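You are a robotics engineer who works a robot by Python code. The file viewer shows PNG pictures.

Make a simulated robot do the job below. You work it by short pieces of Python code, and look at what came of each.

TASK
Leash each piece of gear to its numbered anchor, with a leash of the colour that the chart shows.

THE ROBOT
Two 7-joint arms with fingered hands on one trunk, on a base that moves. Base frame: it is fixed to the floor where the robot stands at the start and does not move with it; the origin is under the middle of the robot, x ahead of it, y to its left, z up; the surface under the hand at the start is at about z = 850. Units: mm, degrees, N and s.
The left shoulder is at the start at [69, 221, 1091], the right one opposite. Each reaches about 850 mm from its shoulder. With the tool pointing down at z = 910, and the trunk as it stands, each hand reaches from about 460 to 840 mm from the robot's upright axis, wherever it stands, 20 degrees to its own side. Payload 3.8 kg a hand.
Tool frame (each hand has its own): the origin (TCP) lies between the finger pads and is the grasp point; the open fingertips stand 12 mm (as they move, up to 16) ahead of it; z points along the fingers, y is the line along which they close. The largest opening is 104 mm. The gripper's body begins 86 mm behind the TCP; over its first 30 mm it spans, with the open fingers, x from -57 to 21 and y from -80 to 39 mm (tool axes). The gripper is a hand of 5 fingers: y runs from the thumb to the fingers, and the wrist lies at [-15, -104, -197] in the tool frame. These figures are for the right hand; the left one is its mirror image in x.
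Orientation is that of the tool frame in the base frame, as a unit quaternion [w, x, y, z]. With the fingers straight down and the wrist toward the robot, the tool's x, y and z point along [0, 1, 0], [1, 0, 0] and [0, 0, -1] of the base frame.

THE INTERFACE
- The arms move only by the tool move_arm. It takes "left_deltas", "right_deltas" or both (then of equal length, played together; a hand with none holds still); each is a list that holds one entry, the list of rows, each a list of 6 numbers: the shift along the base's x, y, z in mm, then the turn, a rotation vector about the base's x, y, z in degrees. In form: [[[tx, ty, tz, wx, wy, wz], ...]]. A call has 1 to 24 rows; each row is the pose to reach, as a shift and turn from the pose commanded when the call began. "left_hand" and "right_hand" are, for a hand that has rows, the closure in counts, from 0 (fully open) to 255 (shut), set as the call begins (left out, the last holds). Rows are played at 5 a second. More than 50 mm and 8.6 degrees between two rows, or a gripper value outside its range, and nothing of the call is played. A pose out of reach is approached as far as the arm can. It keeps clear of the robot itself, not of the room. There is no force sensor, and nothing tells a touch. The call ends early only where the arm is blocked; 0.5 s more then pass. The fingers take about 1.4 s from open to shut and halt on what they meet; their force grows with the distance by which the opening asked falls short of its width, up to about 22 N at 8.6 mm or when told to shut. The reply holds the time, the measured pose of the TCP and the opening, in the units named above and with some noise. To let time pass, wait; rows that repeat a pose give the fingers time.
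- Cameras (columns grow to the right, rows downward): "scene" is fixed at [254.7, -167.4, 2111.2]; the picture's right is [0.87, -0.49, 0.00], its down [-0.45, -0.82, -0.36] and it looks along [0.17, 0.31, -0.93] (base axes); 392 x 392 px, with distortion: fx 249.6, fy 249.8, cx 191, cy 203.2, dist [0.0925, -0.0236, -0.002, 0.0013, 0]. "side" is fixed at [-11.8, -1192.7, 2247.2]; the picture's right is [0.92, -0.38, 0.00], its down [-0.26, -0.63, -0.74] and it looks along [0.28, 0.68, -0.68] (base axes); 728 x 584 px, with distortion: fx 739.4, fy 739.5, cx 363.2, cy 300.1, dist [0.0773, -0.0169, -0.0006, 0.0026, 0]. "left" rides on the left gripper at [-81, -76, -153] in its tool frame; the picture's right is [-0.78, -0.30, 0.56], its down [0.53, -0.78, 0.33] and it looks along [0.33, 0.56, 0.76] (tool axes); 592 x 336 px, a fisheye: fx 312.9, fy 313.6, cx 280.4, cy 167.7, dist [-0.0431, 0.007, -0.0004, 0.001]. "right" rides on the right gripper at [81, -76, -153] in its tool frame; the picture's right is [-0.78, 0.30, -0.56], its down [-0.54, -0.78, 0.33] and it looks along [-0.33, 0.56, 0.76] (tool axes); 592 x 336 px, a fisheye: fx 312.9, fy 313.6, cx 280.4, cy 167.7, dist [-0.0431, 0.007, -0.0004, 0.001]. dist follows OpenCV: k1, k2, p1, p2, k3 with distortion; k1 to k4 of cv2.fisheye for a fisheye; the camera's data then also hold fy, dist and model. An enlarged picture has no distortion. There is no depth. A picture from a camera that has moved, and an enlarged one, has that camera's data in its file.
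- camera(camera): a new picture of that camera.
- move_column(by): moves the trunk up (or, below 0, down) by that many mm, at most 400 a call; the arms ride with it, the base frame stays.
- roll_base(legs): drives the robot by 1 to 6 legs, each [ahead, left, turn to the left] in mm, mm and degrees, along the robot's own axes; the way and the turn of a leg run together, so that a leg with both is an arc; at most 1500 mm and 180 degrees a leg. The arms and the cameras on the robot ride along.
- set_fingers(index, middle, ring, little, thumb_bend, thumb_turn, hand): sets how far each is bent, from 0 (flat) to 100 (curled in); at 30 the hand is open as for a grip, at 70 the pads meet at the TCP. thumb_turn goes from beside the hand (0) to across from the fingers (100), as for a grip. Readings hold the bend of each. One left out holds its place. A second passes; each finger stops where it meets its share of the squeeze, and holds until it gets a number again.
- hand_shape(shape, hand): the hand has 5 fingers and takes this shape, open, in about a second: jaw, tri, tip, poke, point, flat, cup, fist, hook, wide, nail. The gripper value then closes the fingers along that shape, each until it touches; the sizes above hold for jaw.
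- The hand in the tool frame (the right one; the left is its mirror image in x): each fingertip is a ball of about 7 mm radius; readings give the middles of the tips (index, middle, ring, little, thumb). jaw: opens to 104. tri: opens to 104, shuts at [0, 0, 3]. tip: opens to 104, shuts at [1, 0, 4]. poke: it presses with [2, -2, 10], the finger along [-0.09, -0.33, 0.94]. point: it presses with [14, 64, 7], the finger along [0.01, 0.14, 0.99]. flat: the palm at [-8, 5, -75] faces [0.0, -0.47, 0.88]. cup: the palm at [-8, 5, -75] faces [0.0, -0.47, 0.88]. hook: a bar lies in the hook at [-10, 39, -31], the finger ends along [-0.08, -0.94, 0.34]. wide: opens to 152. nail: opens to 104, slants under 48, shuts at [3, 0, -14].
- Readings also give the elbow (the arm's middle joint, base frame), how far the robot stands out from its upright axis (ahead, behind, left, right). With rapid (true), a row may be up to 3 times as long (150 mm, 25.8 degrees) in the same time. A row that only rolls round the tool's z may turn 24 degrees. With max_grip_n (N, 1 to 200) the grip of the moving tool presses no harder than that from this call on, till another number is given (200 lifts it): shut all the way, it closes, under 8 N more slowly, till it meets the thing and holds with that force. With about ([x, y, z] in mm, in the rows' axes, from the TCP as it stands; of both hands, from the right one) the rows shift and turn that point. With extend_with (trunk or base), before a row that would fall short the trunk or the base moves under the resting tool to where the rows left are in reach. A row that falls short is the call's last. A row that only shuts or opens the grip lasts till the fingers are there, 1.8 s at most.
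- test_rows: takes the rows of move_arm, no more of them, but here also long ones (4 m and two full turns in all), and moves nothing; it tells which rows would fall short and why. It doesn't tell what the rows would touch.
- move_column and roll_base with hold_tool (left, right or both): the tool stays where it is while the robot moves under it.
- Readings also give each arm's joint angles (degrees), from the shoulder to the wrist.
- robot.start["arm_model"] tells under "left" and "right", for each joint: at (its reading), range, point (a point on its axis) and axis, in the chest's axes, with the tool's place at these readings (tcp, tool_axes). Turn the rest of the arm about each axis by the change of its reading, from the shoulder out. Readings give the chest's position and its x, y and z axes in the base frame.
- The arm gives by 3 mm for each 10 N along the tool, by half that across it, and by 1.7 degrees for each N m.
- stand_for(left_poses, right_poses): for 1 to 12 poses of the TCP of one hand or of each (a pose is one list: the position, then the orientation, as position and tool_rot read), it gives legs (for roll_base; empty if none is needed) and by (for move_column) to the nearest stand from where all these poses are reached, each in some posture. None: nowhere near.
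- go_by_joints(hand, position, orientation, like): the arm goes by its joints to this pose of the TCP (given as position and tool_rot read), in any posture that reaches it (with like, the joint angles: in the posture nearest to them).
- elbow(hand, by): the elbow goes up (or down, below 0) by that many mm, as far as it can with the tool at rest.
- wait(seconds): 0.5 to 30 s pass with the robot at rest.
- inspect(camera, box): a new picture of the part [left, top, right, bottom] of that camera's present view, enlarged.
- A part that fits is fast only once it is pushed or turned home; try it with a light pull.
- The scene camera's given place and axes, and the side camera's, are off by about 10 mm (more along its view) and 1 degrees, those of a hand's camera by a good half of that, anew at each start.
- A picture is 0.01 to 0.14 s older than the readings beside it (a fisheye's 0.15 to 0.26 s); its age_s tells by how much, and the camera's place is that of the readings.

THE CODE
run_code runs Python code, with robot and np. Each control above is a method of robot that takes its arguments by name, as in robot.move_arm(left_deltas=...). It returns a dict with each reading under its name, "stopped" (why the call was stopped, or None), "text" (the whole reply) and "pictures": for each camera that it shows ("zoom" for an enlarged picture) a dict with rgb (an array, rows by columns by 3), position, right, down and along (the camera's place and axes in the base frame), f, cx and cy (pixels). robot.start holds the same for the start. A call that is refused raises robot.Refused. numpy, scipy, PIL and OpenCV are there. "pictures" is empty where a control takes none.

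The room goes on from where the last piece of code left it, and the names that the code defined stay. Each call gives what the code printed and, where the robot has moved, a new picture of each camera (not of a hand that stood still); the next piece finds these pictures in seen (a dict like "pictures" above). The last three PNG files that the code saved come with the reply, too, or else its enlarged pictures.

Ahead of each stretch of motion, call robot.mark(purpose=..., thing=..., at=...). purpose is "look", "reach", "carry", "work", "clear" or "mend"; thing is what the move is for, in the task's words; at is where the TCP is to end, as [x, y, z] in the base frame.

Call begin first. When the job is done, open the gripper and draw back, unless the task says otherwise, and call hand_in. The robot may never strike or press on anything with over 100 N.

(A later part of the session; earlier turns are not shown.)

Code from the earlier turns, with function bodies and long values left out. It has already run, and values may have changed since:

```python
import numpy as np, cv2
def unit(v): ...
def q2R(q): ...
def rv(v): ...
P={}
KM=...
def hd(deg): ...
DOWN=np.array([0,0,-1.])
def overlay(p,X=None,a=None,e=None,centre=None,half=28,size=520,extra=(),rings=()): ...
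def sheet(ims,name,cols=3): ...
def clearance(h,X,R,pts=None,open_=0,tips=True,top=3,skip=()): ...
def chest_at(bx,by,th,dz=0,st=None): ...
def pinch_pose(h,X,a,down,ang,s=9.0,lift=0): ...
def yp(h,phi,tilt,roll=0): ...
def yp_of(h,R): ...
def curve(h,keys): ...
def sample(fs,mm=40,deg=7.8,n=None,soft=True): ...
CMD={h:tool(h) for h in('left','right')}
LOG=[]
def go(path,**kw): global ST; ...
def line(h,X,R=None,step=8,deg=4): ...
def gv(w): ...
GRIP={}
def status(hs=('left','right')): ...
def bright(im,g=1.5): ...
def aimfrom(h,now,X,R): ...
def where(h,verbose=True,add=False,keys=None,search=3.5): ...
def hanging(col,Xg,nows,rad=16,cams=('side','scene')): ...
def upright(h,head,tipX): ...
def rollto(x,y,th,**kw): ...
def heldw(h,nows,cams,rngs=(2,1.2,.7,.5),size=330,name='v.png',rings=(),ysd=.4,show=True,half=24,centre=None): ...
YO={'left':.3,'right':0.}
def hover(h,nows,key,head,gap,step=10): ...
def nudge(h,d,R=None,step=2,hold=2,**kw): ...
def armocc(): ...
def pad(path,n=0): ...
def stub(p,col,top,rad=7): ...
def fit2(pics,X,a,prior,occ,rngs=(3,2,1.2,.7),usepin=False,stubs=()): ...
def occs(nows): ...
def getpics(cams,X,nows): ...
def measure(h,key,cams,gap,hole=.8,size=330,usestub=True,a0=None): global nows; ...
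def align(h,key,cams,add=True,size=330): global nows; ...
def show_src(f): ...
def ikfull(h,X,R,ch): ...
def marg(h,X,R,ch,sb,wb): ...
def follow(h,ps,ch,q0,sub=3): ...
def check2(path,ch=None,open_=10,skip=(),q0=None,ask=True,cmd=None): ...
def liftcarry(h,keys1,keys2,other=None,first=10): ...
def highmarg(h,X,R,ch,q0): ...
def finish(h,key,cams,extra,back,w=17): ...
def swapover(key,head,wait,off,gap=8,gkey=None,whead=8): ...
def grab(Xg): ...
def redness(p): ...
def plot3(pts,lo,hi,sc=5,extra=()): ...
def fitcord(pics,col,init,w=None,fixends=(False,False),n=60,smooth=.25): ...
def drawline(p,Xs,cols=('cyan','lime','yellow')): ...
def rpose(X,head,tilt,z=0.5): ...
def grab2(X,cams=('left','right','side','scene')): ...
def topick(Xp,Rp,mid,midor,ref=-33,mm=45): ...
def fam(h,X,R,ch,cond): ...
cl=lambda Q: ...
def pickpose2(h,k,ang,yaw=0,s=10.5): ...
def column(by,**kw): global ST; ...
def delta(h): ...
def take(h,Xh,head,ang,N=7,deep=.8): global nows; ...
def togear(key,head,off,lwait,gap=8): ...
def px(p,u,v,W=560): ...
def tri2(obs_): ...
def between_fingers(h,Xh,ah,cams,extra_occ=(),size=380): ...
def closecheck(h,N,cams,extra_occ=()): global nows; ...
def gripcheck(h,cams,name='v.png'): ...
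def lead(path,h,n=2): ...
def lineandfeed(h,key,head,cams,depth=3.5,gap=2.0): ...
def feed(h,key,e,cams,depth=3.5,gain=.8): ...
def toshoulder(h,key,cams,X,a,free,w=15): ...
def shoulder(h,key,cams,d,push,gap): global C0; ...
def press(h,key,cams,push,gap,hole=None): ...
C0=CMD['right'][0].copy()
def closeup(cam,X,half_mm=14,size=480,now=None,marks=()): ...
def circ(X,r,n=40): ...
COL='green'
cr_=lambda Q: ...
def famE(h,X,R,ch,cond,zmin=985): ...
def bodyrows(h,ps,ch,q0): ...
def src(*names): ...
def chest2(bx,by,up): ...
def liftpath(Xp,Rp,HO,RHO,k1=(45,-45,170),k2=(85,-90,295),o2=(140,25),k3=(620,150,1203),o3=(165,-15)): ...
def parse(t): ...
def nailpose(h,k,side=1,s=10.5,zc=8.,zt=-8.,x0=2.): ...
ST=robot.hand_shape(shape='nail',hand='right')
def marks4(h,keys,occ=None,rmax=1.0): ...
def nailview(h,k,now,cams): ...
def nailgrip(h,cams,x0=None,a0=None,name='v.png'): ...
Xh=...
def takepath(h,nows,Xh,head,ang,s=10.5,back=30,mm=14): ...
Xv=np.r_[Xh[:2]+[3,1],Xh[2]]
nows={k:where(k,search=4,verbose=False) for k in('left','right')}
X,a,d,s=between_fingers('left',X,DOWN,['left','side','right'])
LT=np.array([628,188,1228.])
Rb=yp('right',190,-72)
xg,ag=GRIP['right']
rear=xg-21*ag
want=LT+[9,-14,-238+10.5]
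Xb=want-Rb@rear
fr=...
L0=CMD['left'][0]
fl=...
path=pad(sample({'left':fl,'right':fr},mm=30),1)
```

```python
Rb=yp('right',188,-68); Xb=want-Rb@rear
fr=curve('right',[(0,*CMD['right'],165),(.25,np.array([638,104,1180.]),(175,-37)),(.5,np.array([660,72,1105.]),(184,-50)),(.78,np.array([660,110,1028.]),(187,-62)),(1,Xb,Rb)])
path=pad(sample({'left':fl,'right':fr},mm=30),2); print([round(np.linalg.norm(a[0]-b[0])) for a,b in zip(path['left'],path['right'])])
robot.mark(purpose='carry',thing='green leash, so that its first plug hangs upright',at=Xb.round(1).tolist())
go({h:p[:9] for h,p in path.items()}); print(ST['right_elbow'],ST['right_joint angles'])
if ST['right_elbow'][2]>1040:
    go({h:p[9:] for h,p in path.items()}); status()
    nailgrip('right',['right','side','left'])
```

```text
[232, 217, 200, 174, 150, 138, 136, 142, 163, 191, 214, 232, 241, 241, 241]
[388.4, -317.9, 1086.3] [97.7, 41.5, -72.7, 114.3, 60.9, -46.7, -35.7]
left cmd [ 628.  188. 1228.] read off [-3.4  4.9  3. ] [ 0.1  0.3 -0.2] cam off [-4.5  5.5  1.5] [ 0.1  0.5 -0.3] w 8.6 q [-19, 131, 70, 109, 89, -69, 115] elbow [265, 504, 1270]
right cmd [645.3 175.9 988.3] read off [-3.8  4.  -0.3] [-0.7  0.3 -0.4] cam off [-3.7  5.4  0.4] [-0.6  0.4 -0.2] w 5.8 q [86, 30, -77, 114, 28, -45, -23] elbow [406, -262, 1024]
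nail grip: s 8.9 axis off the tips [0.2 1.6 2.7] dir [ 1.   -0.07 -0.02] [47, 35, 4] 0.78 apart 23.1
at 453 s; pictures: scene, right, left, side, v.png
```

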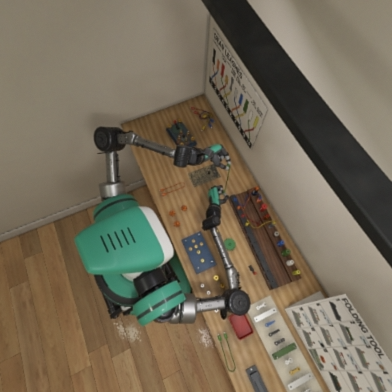

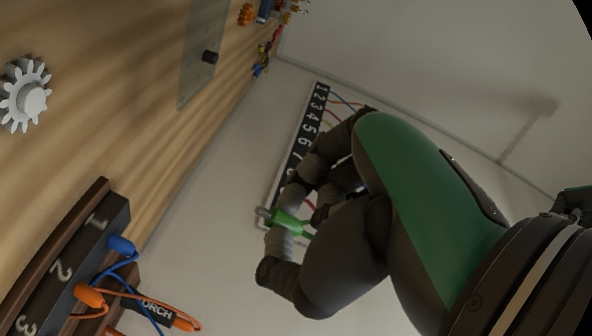

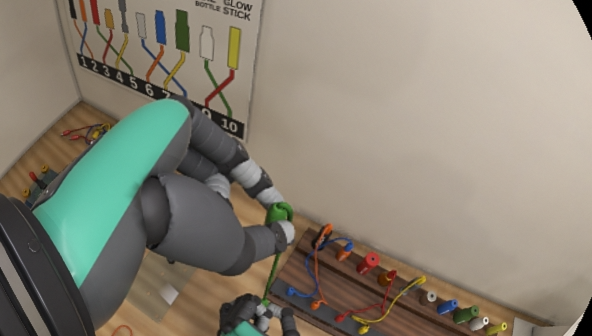

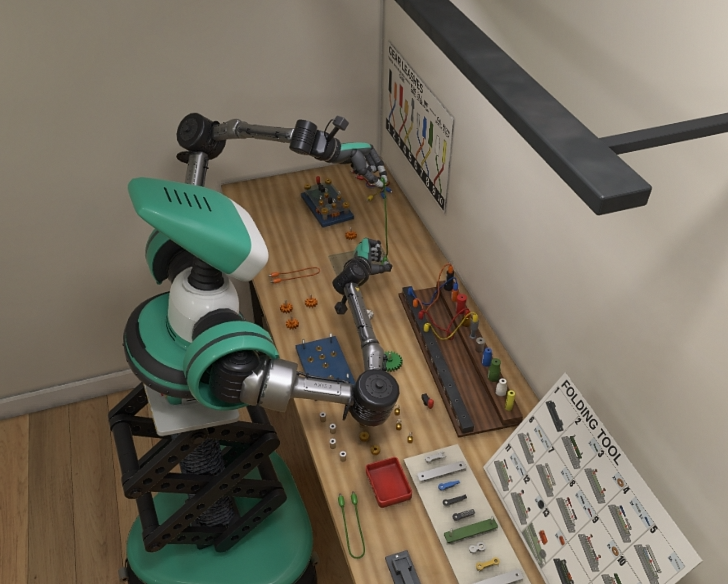

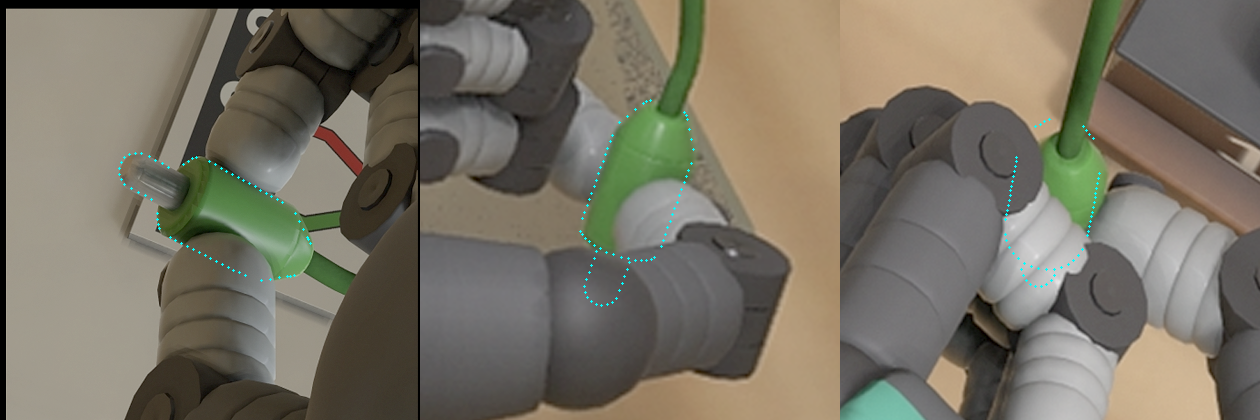

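```python
robot.mark(purpose='reach',thing='hanging plug of the green leash, for an upright grip',at=[633,176,986])
ST=robot.hand_shape(shape='tip',hand='right'); LOG.append(ST['text']); print(ST['right_fingertips'])
nows={k:where(k,search=6) for k in('left','right')}
Xh,ah,pics=hanging(COL,np.array([634,178,975.]),nows,rad=18,cams=('side',))
sheet([bright(overlay(p,Xh,ah,half=45,size=380)) for p in pics],'v.png',4)
```

```text
[[-0.2, 57.1, 3.3], [-7.7, -4.1, -47.1], [-25.8, -7.9, -57.5], [-35.3, -7.9, -63.2], [0.4, -57.7, 2.2]]
left located: off command [-3.6  6.8  2.5] [ 0.05  0.43 -0.11] | camera place moved by [ 0.79  1.26  1.12 -0.06 -0.11  0.16] | marks 6 [0.2  0.07 0.05 0.06 0.15 0.25]
right located: off command [-3.7  4.8  0.3] [-0.66  0.32 -0.31] | camera place moved by [-0.03 -0.48 -0.26 -0.03 -0.05 -0.08] | marks 0 []
hanging [630.5 185.8 978.8] [-0.074  0.012 -0.997] score 0.65 ['side', 'left', 'right'] [46, 0, 63] 0.7 [0.13 0.1  0.06 0.15 0.27]
at 457 s; pictures: scene, right, side, v.png
```

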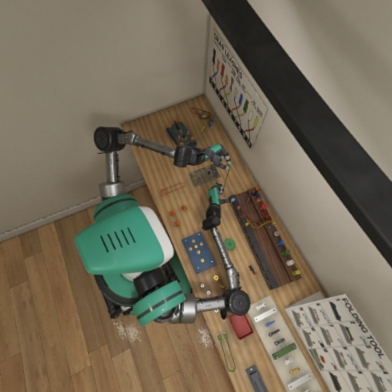

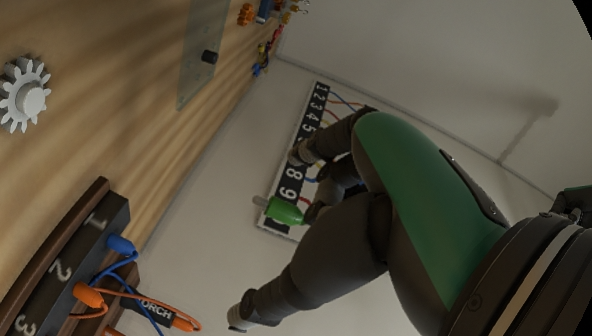

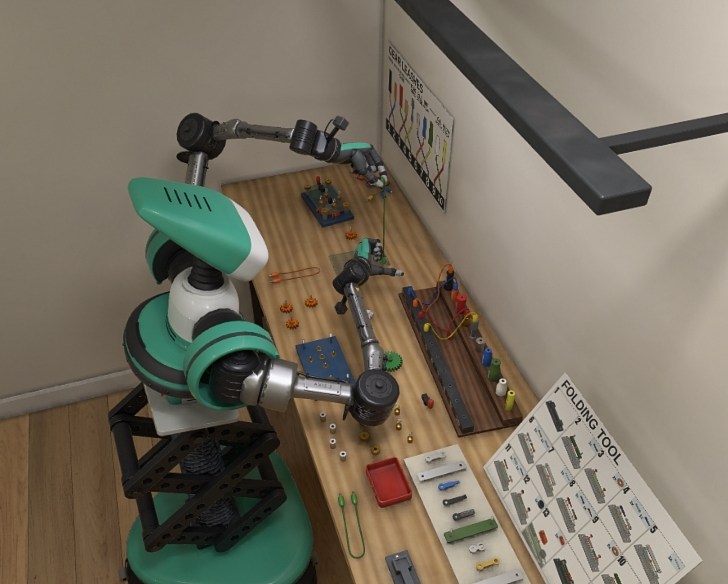

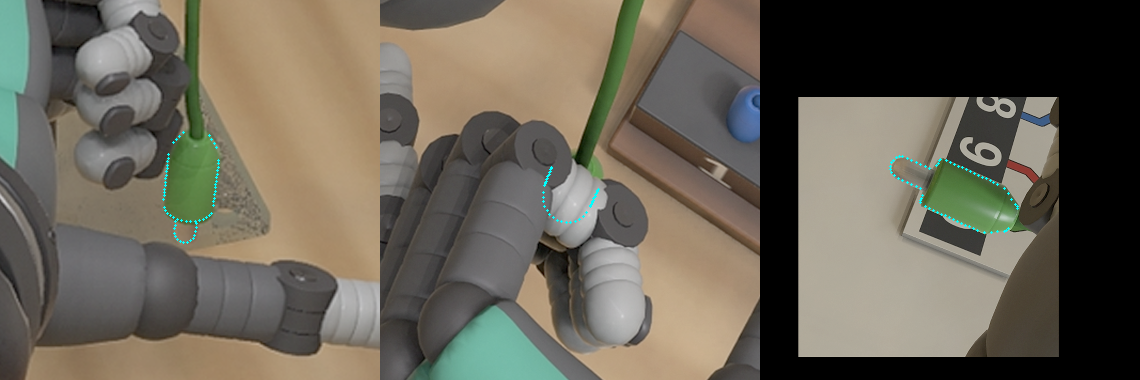

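```python
Xt,Rt=pinch_pose('right',Xh+hd(8)*.3,DOWN,hd(8),54,s=10.5); Xt=Xt-Rt[:,1]*YO['right']; Xc,Rc=aimfrom('right',nows['right'],Xt,Rt)
go(pad({'right':line('right',Xc,Rc,step=4,deg=3)},3),right_hand=gv(27))
nows={k:where(k,search=4,verbose=False) for k in('left','right')}
X,a,d,s=between_fingers('right',Xh,DOWN,['right','side','left'])
```

```text
[629.4 185.3 977.9] [-0.026  0.024 -0.999] [76, 23, 0] 0.6 s 12.4 delta -2.7 side 3.0 base [-3.1  2.6  0.1] angle 55.5 1.8
at 462 s; pictures: scene, right, side, v.png
```

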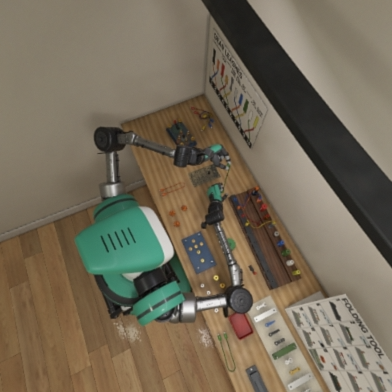

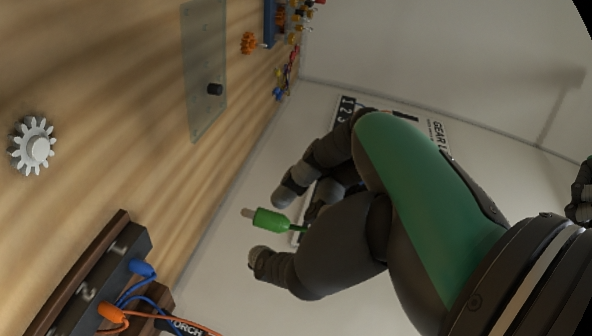

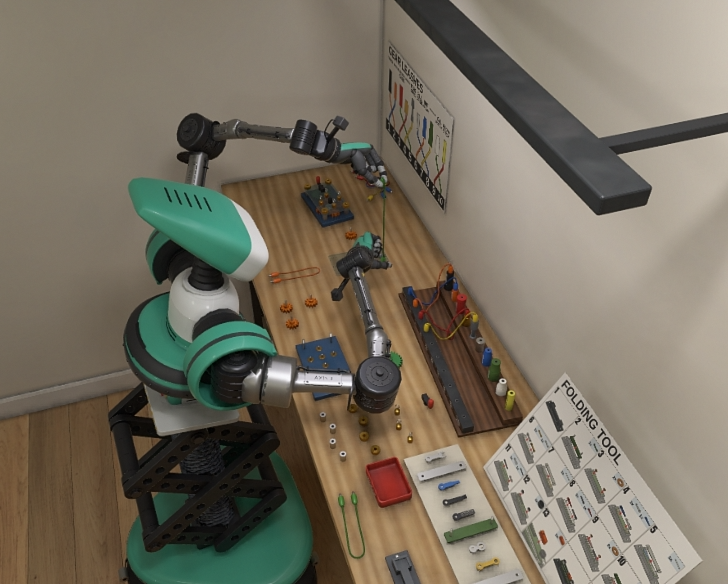

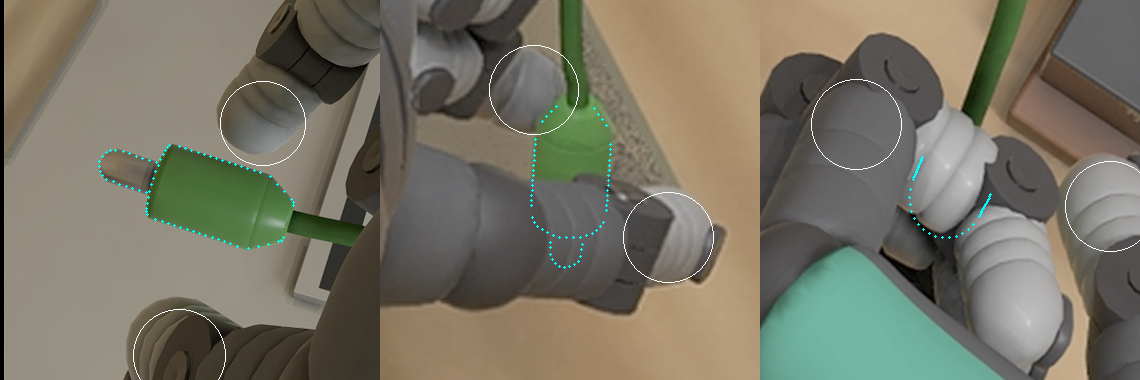

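```python
nudge('right',np.array([-1.8,1.0,-1.5]),hold=1,step=3)
closecheck('right',6,['right','side'])
nows['left']=where('left',verbose=False); heldw('left',nows,['left','side'],name='v1.png',rngs=(3,2,1.2,.7)); print(delta('left'))
```

```text
right tips [[0.5, 9.7, 5.1], [0.7, -11.4, 2.3]] apart 21.1 w 4.4
right plug: face [9.22 0.59 9.61] s 10.5 axis at [0.7 0.6 3.5] angle 54.1 skew 0.2 | n [63, 11] rms 0.72 sd [0.16 0.1  0.06] bias [-0.01 -0.  ]
delta -0.3
left plug: face [ 6.27  2.88 10.78] s 10.6 axis at [-0.9  2.4  3.1] angle -43.0 skew 2.7 | n [23, 35] rms 0.85 sd [0.12 0.09 0.12] bias [0.21 0.25]
0.4
at 464 s; pictures: scene, right, side, v.png, v1.png
```

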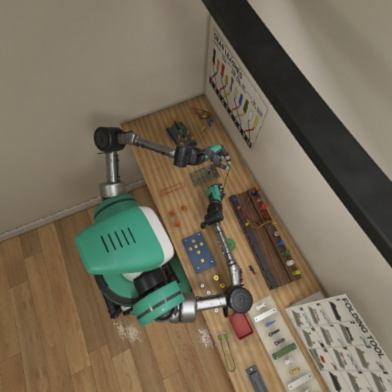

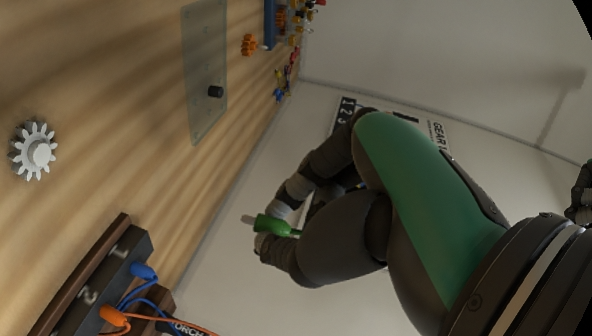

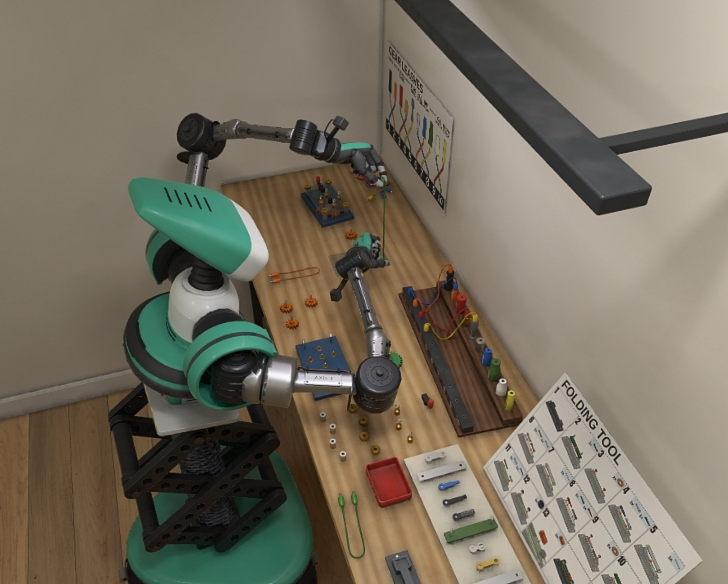

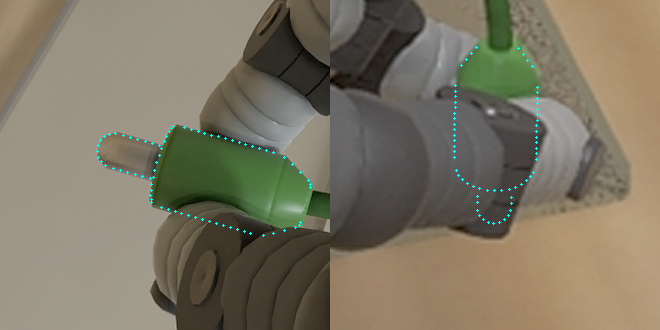

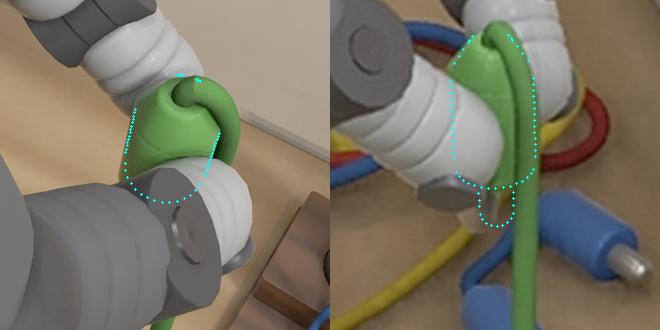

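```python
GRIP['left']=(np.array([7.9,1.13,10.44]),unit([np.sin(np.radians(45.5)),-.01,np.cos(np.radians(45.5))]))
def stands(g,an,ys,hr=-5,hl=-32):
    for by in ys:
        ch=chest_at(71+.072*by,by,0)
        out=[]
        for h,key,head,cond in(('right',g,hr,cr_),('left',an,hl,cl)):
            X,R=upright(h,head,P[key]+[0,0,-3]); out.append(famE(h,X,R,ch,cond))
        print(by,*out)
stands('G3','A5',(-90,-110,-130,-150))
```

```text
-90 (31, [99, 8, -89, 66, 55, -34, -29], [428, -321, 1081], 201) (-4, [-70, 151, 71, 112, 35, -85, 166], [398, 252, 1121], 191)
-110 (27, [99, 4, -89, 61, 55, -33, -29], [426, -320, 1081], 193) (-1, [-66, 148, 66, 114, 36, -81, 168], [389, 244, 1138], 195)
-130 (23, [99, 0, -89, 56, 56, -33, -30], [423, -317, 1081], 183) (1, [-65, 145, 65, 115, 35, -80, 167], [378, 240, 1139], 200)
-150 (18, [100, -5, -89, 50, 57, -32, -32], [418, -313, 1082], 170) (4, [-60, 143, 59, 117, 36, -76, 168], [368, 229, 1155], 205)
at 464 s; pictures: none, as the robot has not moved
```

```python
print(KM['left']['rng'].round().tolist())
for hl in(-32,-38,-44):
    X,R=upright('left',hl,P['A5']+[0,0,-3]); X2=X+[0,0,5]
    print(hl,clearance('left',X,R,open_=4,skip=('bar',),top=3))
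    stands('G3','A5',(-150,-170,-190),hl=hl,hr=0)
for i in (38,86,133,193):
    d=parse(LOG[i]); print(d['time'],d['robot x, y, heading'],d['chest position'][2],np.round(d['left_position']).tolist(),np.round(yp_of('left',q2R(d['left_tool_rot']))).tolist(),d['left_joint angles'])
```

```text
[[-66.0, 170.0], [-23.0, 147.0], [-147.0, 147.0], [2.0, 144.0], [-164.0, 164.0], [-115.0, 115.0], [-172.0, 172.0]]
-32 [(5.4, 'pA4', 'midPIP'), (31.5, 'board', 'indextip'), (38.1, 'table', 'litPIP')]
-150 (19, [100, -4, -89, 50, 67, -30, -43], [419, -321, 1082], 174) (4, [-60, 143, 59, 117, 36, -76, 168], [368, 229, 1155], 205)
-170 (14, [100, -9, -89, 43, 70, -29, -47], [412, -315, 1083], 159) (5, [-59, 139, 58, 118, 35, -74, 167], [356, 224, 1156], 212)
-190 (8, [100, -15, -89, 34, 75, -28, -52], [401, -303, 1083], 140) (6, [-58, 136, 56, 119, 34, -72, 166], [343, 218, 1157], 219)
-38 [(3.0, 'pA4', 'midPIP'), (31.5, 'board', 'indextip'), (38.1, 'table', 'litPIP')]
-150 (19, [100, -4, -89, 50, 67, -30, -43], [419, -321, 1082], 174) (7, [-59, 139, 58, 118, 33, -69, 165], [357, 244, 1156], 210)
-170 (14, [100, -9, -89, 43, 70, -29, -47], [412, -315, 1083], 159) (8, [-58, 136, 56, 119, 32, -67, 163], [344, 238, 1157], 218)
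-190 (8, [100, -15, -89, 34, 75, -28, -52], [401, -303, 1083], 140) (10, [-56, 133, 54, 119, 31, -65, 162], [331, 231, 1157], 226)
-44 [(1.6, 'pA4', 'midPIP'), (31.5, 'board', 'indextip'), (35.3, 'pA3', 'ringPIP')]
-150 (19, [100, -4, -89, 50, 67, -30, -43], [419, -321, 1082], 174) (8, [-54, 138, 52, 119, 32, -61, 164], [347, 250, 1172], 218)
-170 (14, [100, -9, -89, 43, 70, -29, -47], [412, -315, 1083], 159) (10, [-56, 133, 54, 119, 30, -60, 159], [333, 250, 1157], 226)
-190 (8, [100, -15, -89, 34, 75, -28, -52], [401, -303, 1083], 140) (11, [-55, 130, 52, 120, 30, -57, 158], [320, 242, 1157], 235)
77.9 [71.7, 0.5, 0.1] 1099.5 [690.0, 151.0, 897.0] [-67.0, 47.0] [-47.3, 125.0, 41.3, 111.6, 32.6, -23.2, 141.5]
160.4 [71.7, 0.5, 0.1] 1098.2 [680.0, 100.0, 899.0] [-33.0, 48.0] [-60.8, 142.2, 59.3, 116.8, 32.9, -75.5, 170.4]
272.6 [65.3, -100.3, -0.2] 1098.0 [677.0, 49.0, 901.0] [-34.0, 48.0] [-59.3, 132.5, 57.8, 119.4, 30.6, -70.5, 165.2]
391.1 [65.3, -100.4, -0.2] 1033.2 [672.0, 1.0, 897.0] [-34.0, 47.0] [-48.7, 137.3, 65.0, 124.7, 40.3, -81.1, 162.9]
at 464 s; pictures: none, as the robot has not moved
```

```python
robot.mark(purpose='carry',thing='green leash plug to the match case',at=(P['G3']+[0,0,28]).round(1).tolist())
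go({'left':line('left',CMD['left'][0]+[10,30,-45],step=22)})
rollto(71+.072*-160,-160,0); status()
print(ST['left_fingertips'][::4],ST['right_fingertips'][::4])
nows={k:where(k,search=6) for k in('left','right')}
off=nows['right'][0]-CMD['right'][0]
path=togear('G3',-5,off,P['G3']+[-56,148,125])
```

```text
base [62.6, -162.3, 0.5] stopped None
left cmd [ 620.5  -15.7 1183. ] read off [-4.4  7.2  2.1] [ 0.1  0.4 -0.6] cam off [-3.6  9.6  2.2] [ 0.1  0.6 -0.5] w 9.7 q [-21, 124, 65, 115, 84, -65, 115] elbow [241, 292, 1241]
right cmd [613.2 -53.6 989.5] read off [-4.4  3.1  1.3] [-0.9 -0.  -0.5] cam off [-1.5  5.1  1.2] [-0.8  0.1 -0.4] w 5.0 q [92, 28, -76, 112, 49, -50, -26] elbow [401, -492, 1054]
[[-1.0, 10.9, 4.4], [-0.8, -10.4, 1.9]] [[0.5, 9.7, 5.1], [0.7, -11.4, 2.3]]
left located: off command [-3.8  9.3  2.4] [ 0.11  0.43 -0.43] | camera place moved by [-0.14 -0.24  0.18  0.03 -0.12  0.1 ] | marks 8 [0.01 0.02 0.1  0.13 0.15 0.04 0.1  0.13]
right located: off command [-3.   5.1  1.5] [-0.82  0.12 -0.42] | camera place moved by [-0.04  1.71 -0.62 -0.08  0.11  0.03] | marks 4 [0.04 0.03 0.12 0.12]
right 15 rows; margin 16 at 12 err 0.0 step 7 end q [95, -7, -79, 49, 52, -37, -38] elbow [418.0, -315.0, 1065.0] clear ((28.3, 'pG2', 'indexm'), 12) body 161
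left 15 rows; margin 22 at 0 err 0.0 step 2 end q [-37, 113, 54, 96, 74, -42, 97] elbow [241.0, 323.0, 1169.0] clear ((117.5, 'back wall', 'indexPIP'), 12) body 134
between arms ((39.4, 'thumbtip', 'litMCP'), 6)
robot: every row is in reach
[194, 186, 178, 171, 164, 158, 154, 153, 156, 163, 171, 183, 189, 189, 189]
at 468 s; pictures: scene, right, left, side, 3705_zoom.png, 3706_zoom.png, 3707_zoom.png
```

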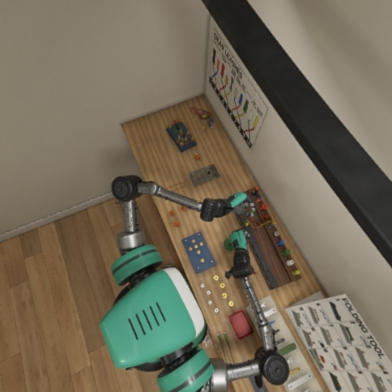

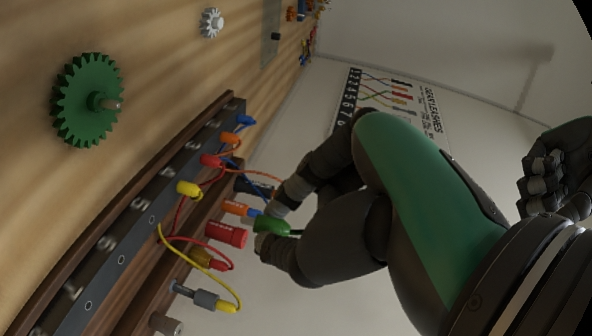

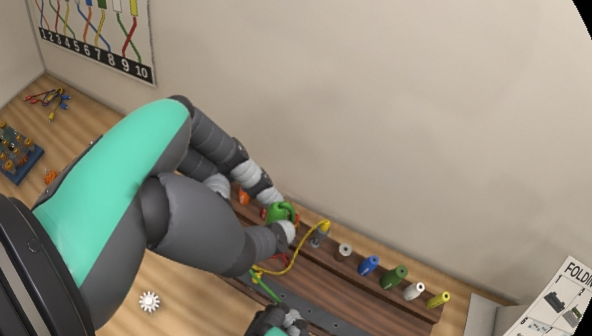

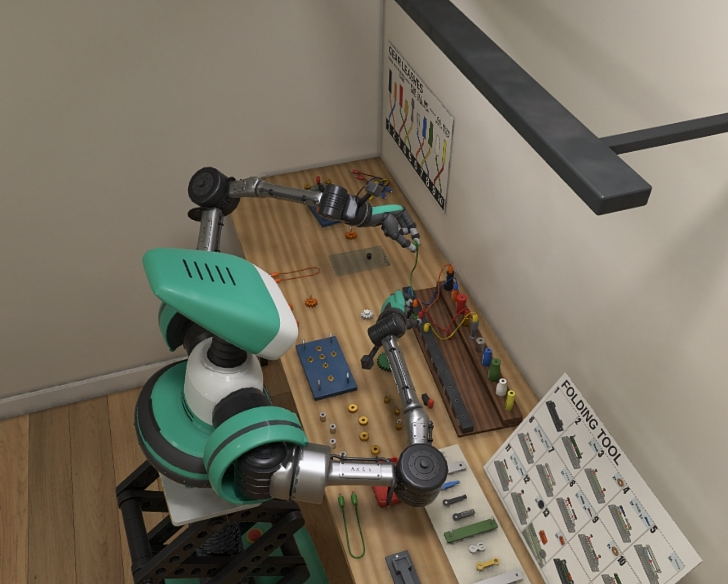

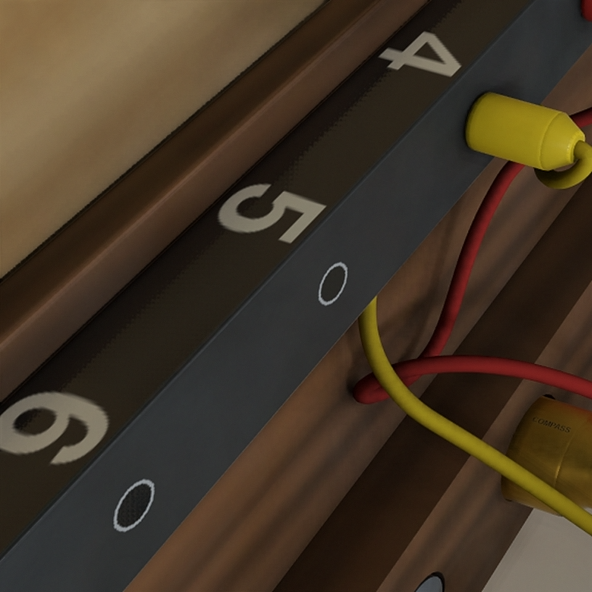

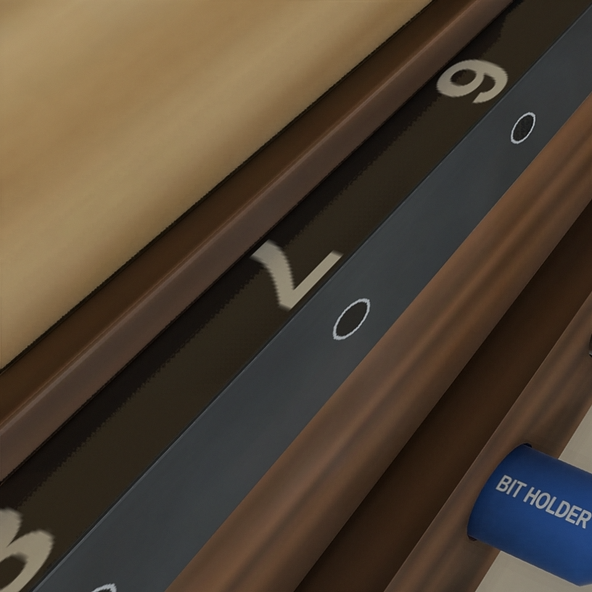

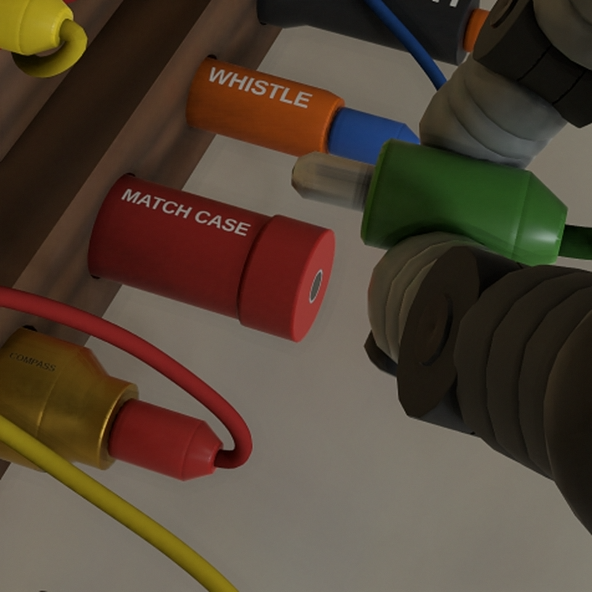

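```python
go(path); key='G3'; cams=['right','side']
e=align('right',key,cams)
```

```text
right located: off command [-4.5  4.4  1.7] [-0.54  0.36 -0.29] | camera place moved by [-1.26  0.71 -0.45  0.    0.01 -0.04] | marks 1 [0.04]
right plug s 11.7 axis at [-0.7  1.2  4.3] angle 54.4 skew -1.7 [62, 13] 0.61 [-1.97, -0.01] | tip-socket [-0.25 -1.13  7.55] [-0.013 -0.043]
at 472 s; pictures: scene, right, left, side, v.png
```

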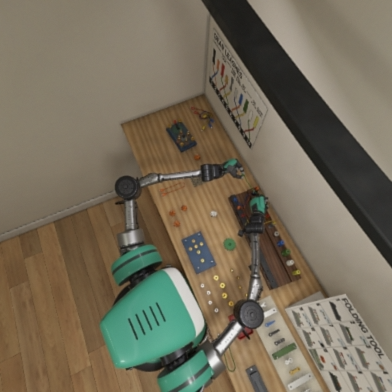

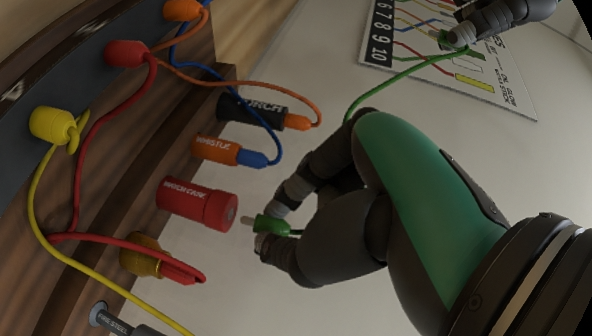

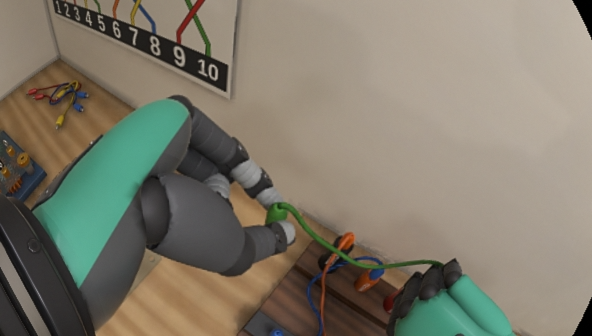

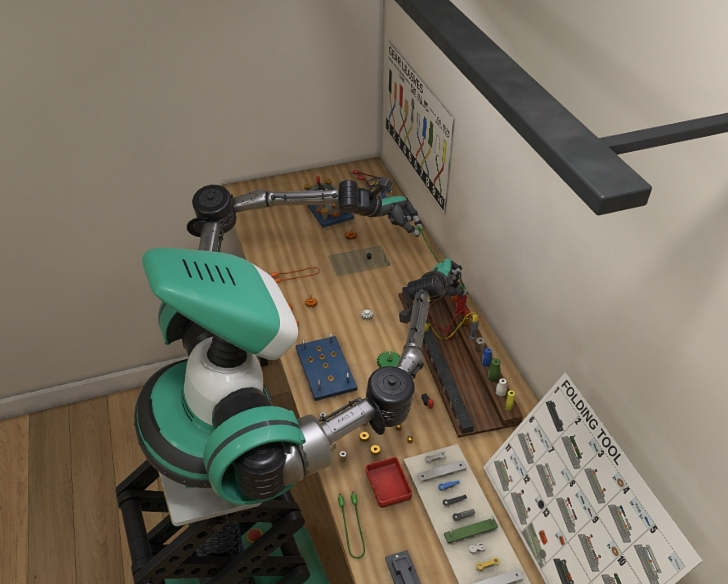

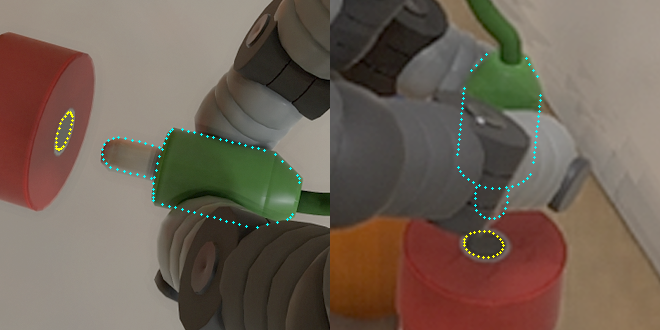

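```python
hover('right',nows,key,-5,2.4); e=align('right',key,cams,size=420)
```

```text
right located: off command [-3.   3.   1.9] [-0.83  0.53 -0.26] | camera place moved by [-0.08 -0.19  0.13 -0.06 -0.04  0.05] | marks 0 []
right plug s 11.4 axis at [-0.1  0.8  3.4] angle 53.9 skew -1.4 [57, 13] 0.56 [-0.27, 0.01] | tip-socket [ 0.43 -1.68  2.97] [ 0.005 -0.   ]
at 473 s; pictures: scene, right, side, v.png
```

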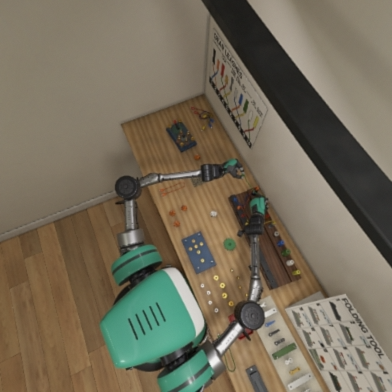

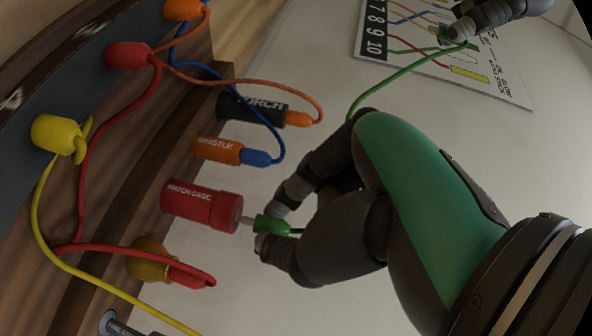

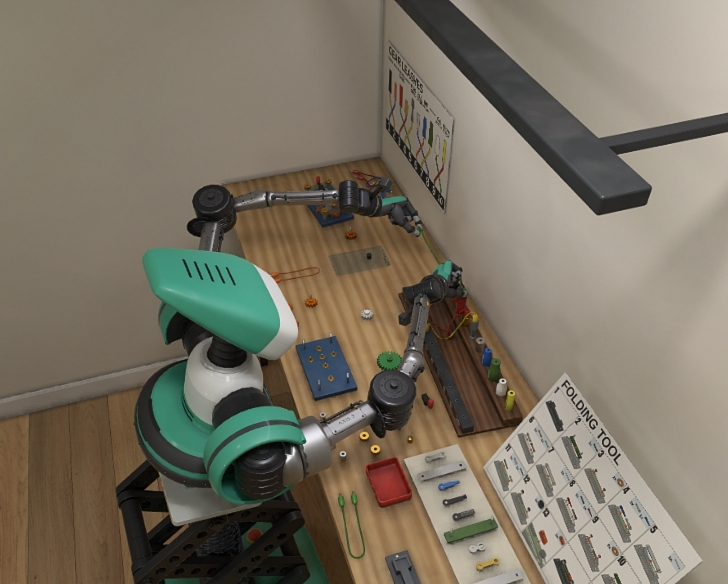

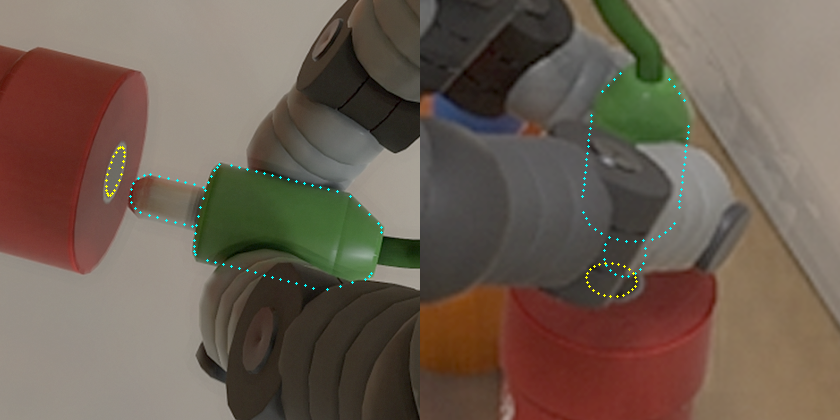

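```python
X,a=feed('right',key,e,cams,depth=3.8)
```

```text
G3 face-socket [0.3 1.  8. ] axis [-0.014 -0.092] | pinch-socket [-0.4  1.8 18.4] s 10.5 axis-pinch [ 0.9  0.2 -0. ] | hand off [-3.3  5.   2.7] [41, 15] stubs 1 0.59 [-0.47, 0.03]
at 475 s; pictures: scene, right, side, v.png
```

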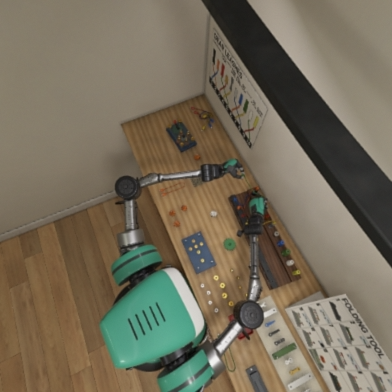

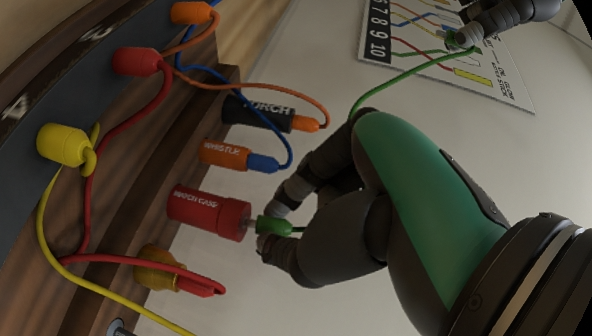

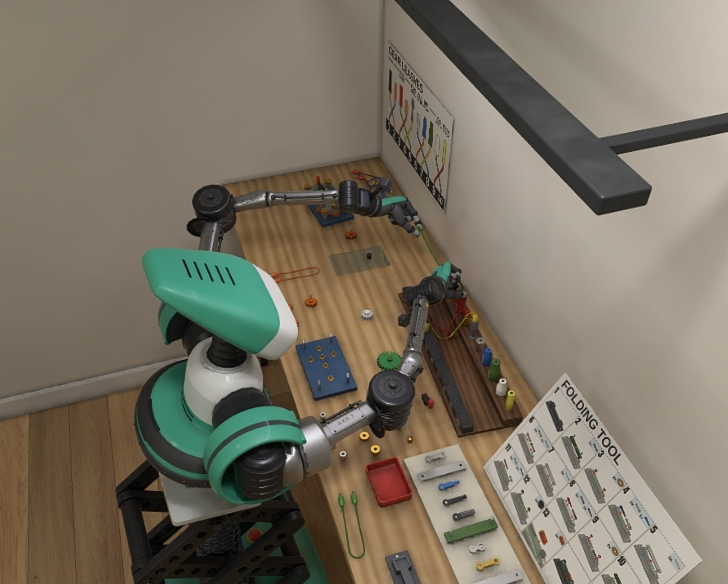

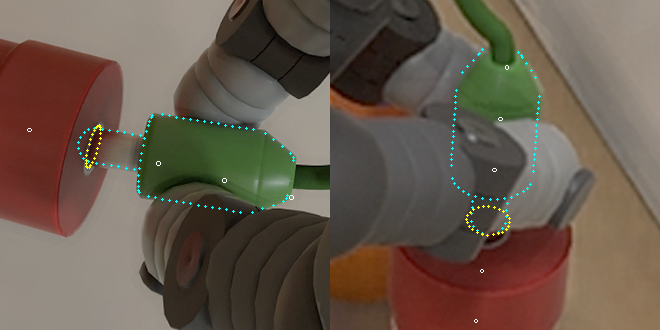

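```python
X,a=toshoulder('right',key,cams,X,a,(-3.2,4.2,1.8))
```

```text
up [ 0.8 -1.  11.6]
G3 face-socket [1.7 0.3 8. ] axis [-0.048 -0.091] | pinch-socket [ 1.7 -1.8 29.4] s 21.2 axis-pinch [ 1.1  4.  -0.4] | hand off [-2.   2.4  1.3] [55, 3] stubs 1 0.56 [-0.45, 0.05]
at 479 s; pictures: scene, right, side, v.png
```

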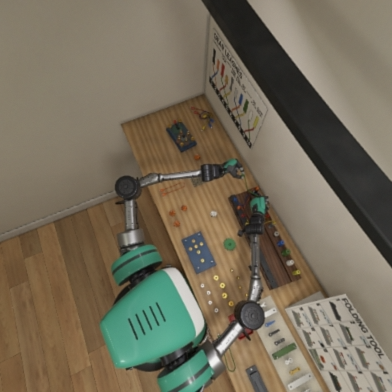

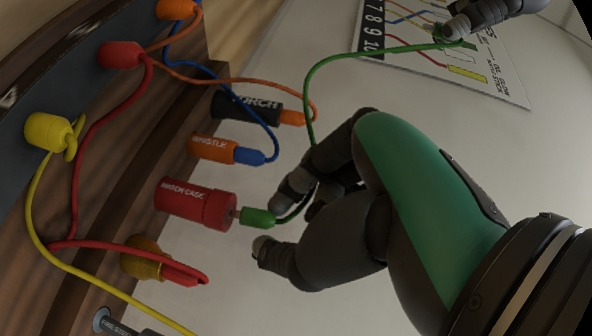

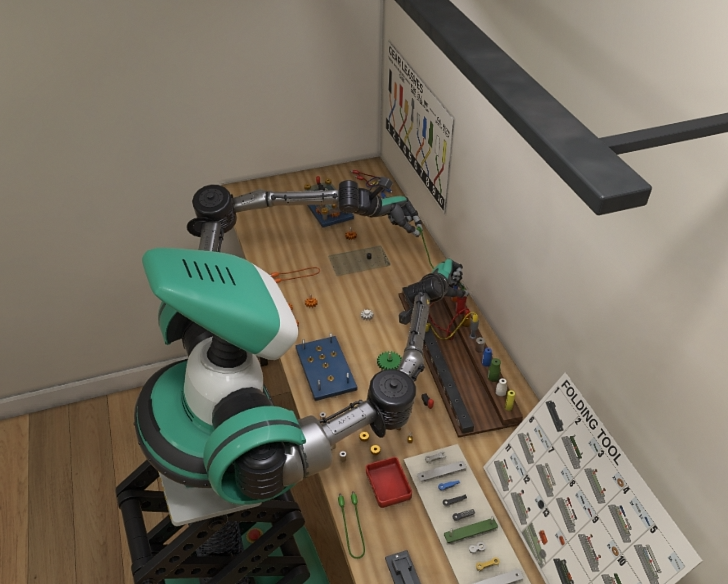

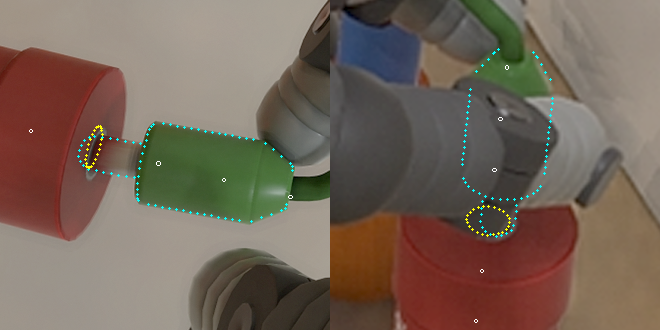

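```python
X,a=shoulder('right',key,cams,(.2,1.4,.4),(-.2,-.4,-3),7.5)
```

```text
[[2.4, 9.4, 4.8], [0.5, -10.0, 3.0]] 1.7
G3 face-socket [ 0.3 -0.7  7.8] axis [-0.014 -0.115] | pinch-socket [-1.1  1.7 30.4] s 22.7 axis-pinch [ 1.7  0.1 -0. ] | hand off [-4.8  4.9  4.9] [43, 17] stubs 0 0.56 [2.53, -0.04]
[[1.0, 8.4, 4.9], [-2.6, -7.4, 2.8]] 0.0 [-0.2 -0.4 -3. ]
at 482 s; pictures: scene, right, side, v.png
```

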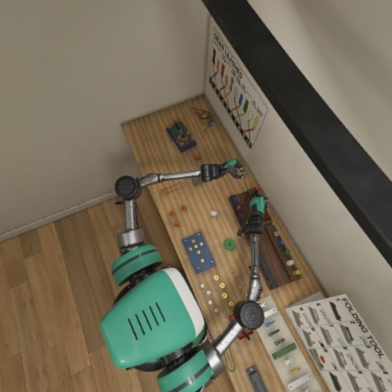

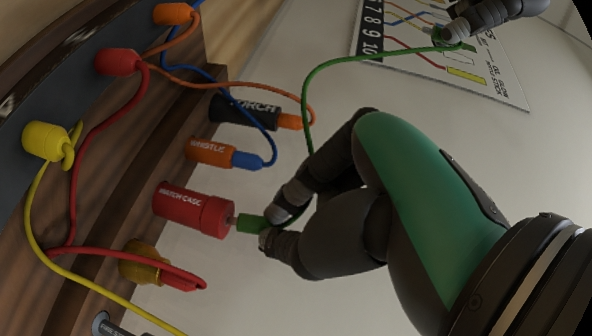

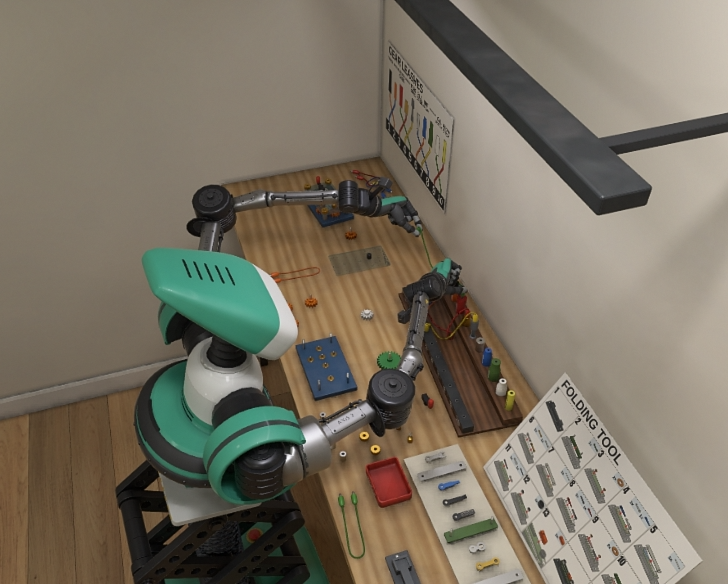

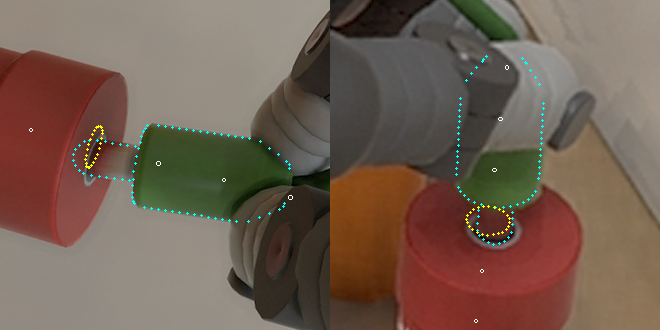

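```python
X,a=press('right',key,cams,(.8,-3.2,0),7.5,hole=2.5)
```

```text
G3 face-socket [ 1.1 -2.4  7.8] axis [-0.032 -0.076] | pinch-socket [ 0.2 -1.  30.5] s 22.7 axis-pinch [ 1.6  0.3 -0.1] | hand off [-4.3  5.4  5. ] [42, 14] stubs 0 0.49 [3.04, -0.03]
[[1.7, 9.4, 5.1], [-2.6, -7.4, 2.8]] 0.0 [ 0.6 -3.6 -3. ]
at 483 s; pictures: scene, side, v.png
```

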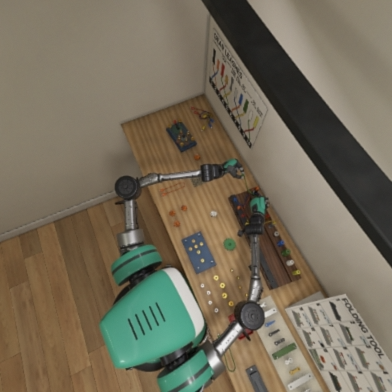

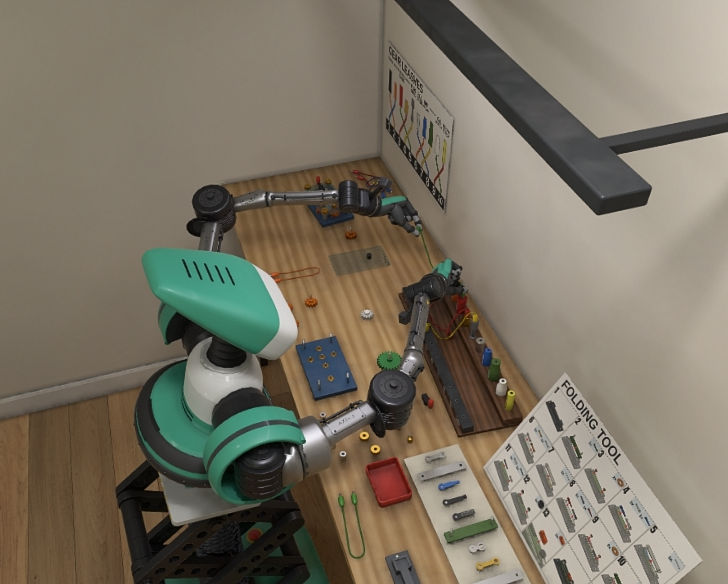

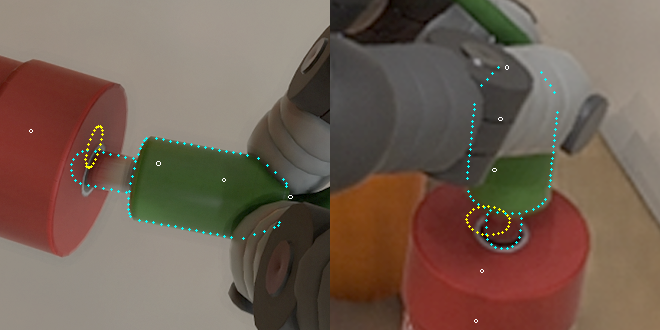

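```python
def pressr(h,key,cams,push,rot,gap,hole=None):
    X0,R0=CMD[h]; m=X0+R0@[0,0,3.3]; R=rv(rot)@R0; X=m+np.array(push,float)-R@[0,0,3.3]
    ps=line(h,X,R,step=2.2,deg=2); go({h:ps+[ps[-1]]*2})
    r=measure(h,key,cams,gap,hole=hole or(2.5 if key[0]=='G' else .8),size=420); print(ST[h+'_fingertips'][::4],ST[h+'_grip_width'],(CMD[h][0]-C0).round(1)); return r
X,a=pressr('right',key,cams,(.3,.8,0),hd(-5)*6,7.5)
```

```text
G3 face-socket [ 1.8 -0.9  7.4] axis [-0.001 -0.008] | pinch-socket [ 0.4 -1.  29.9] s 22.6 axis-pinch [ 1.5  0.3 -0. ] | hand off [-4.5  4.6  4.3] [42, 6] stubs 0 0.4 [1.7, -0.01]
[[1.7, 9.4, 5.1], [-1.7, -6.9, 2.9]] 0.0 [ 0.9 -3.  -3. ]
at 484 s; pictures: scene, right, side, v.png
```

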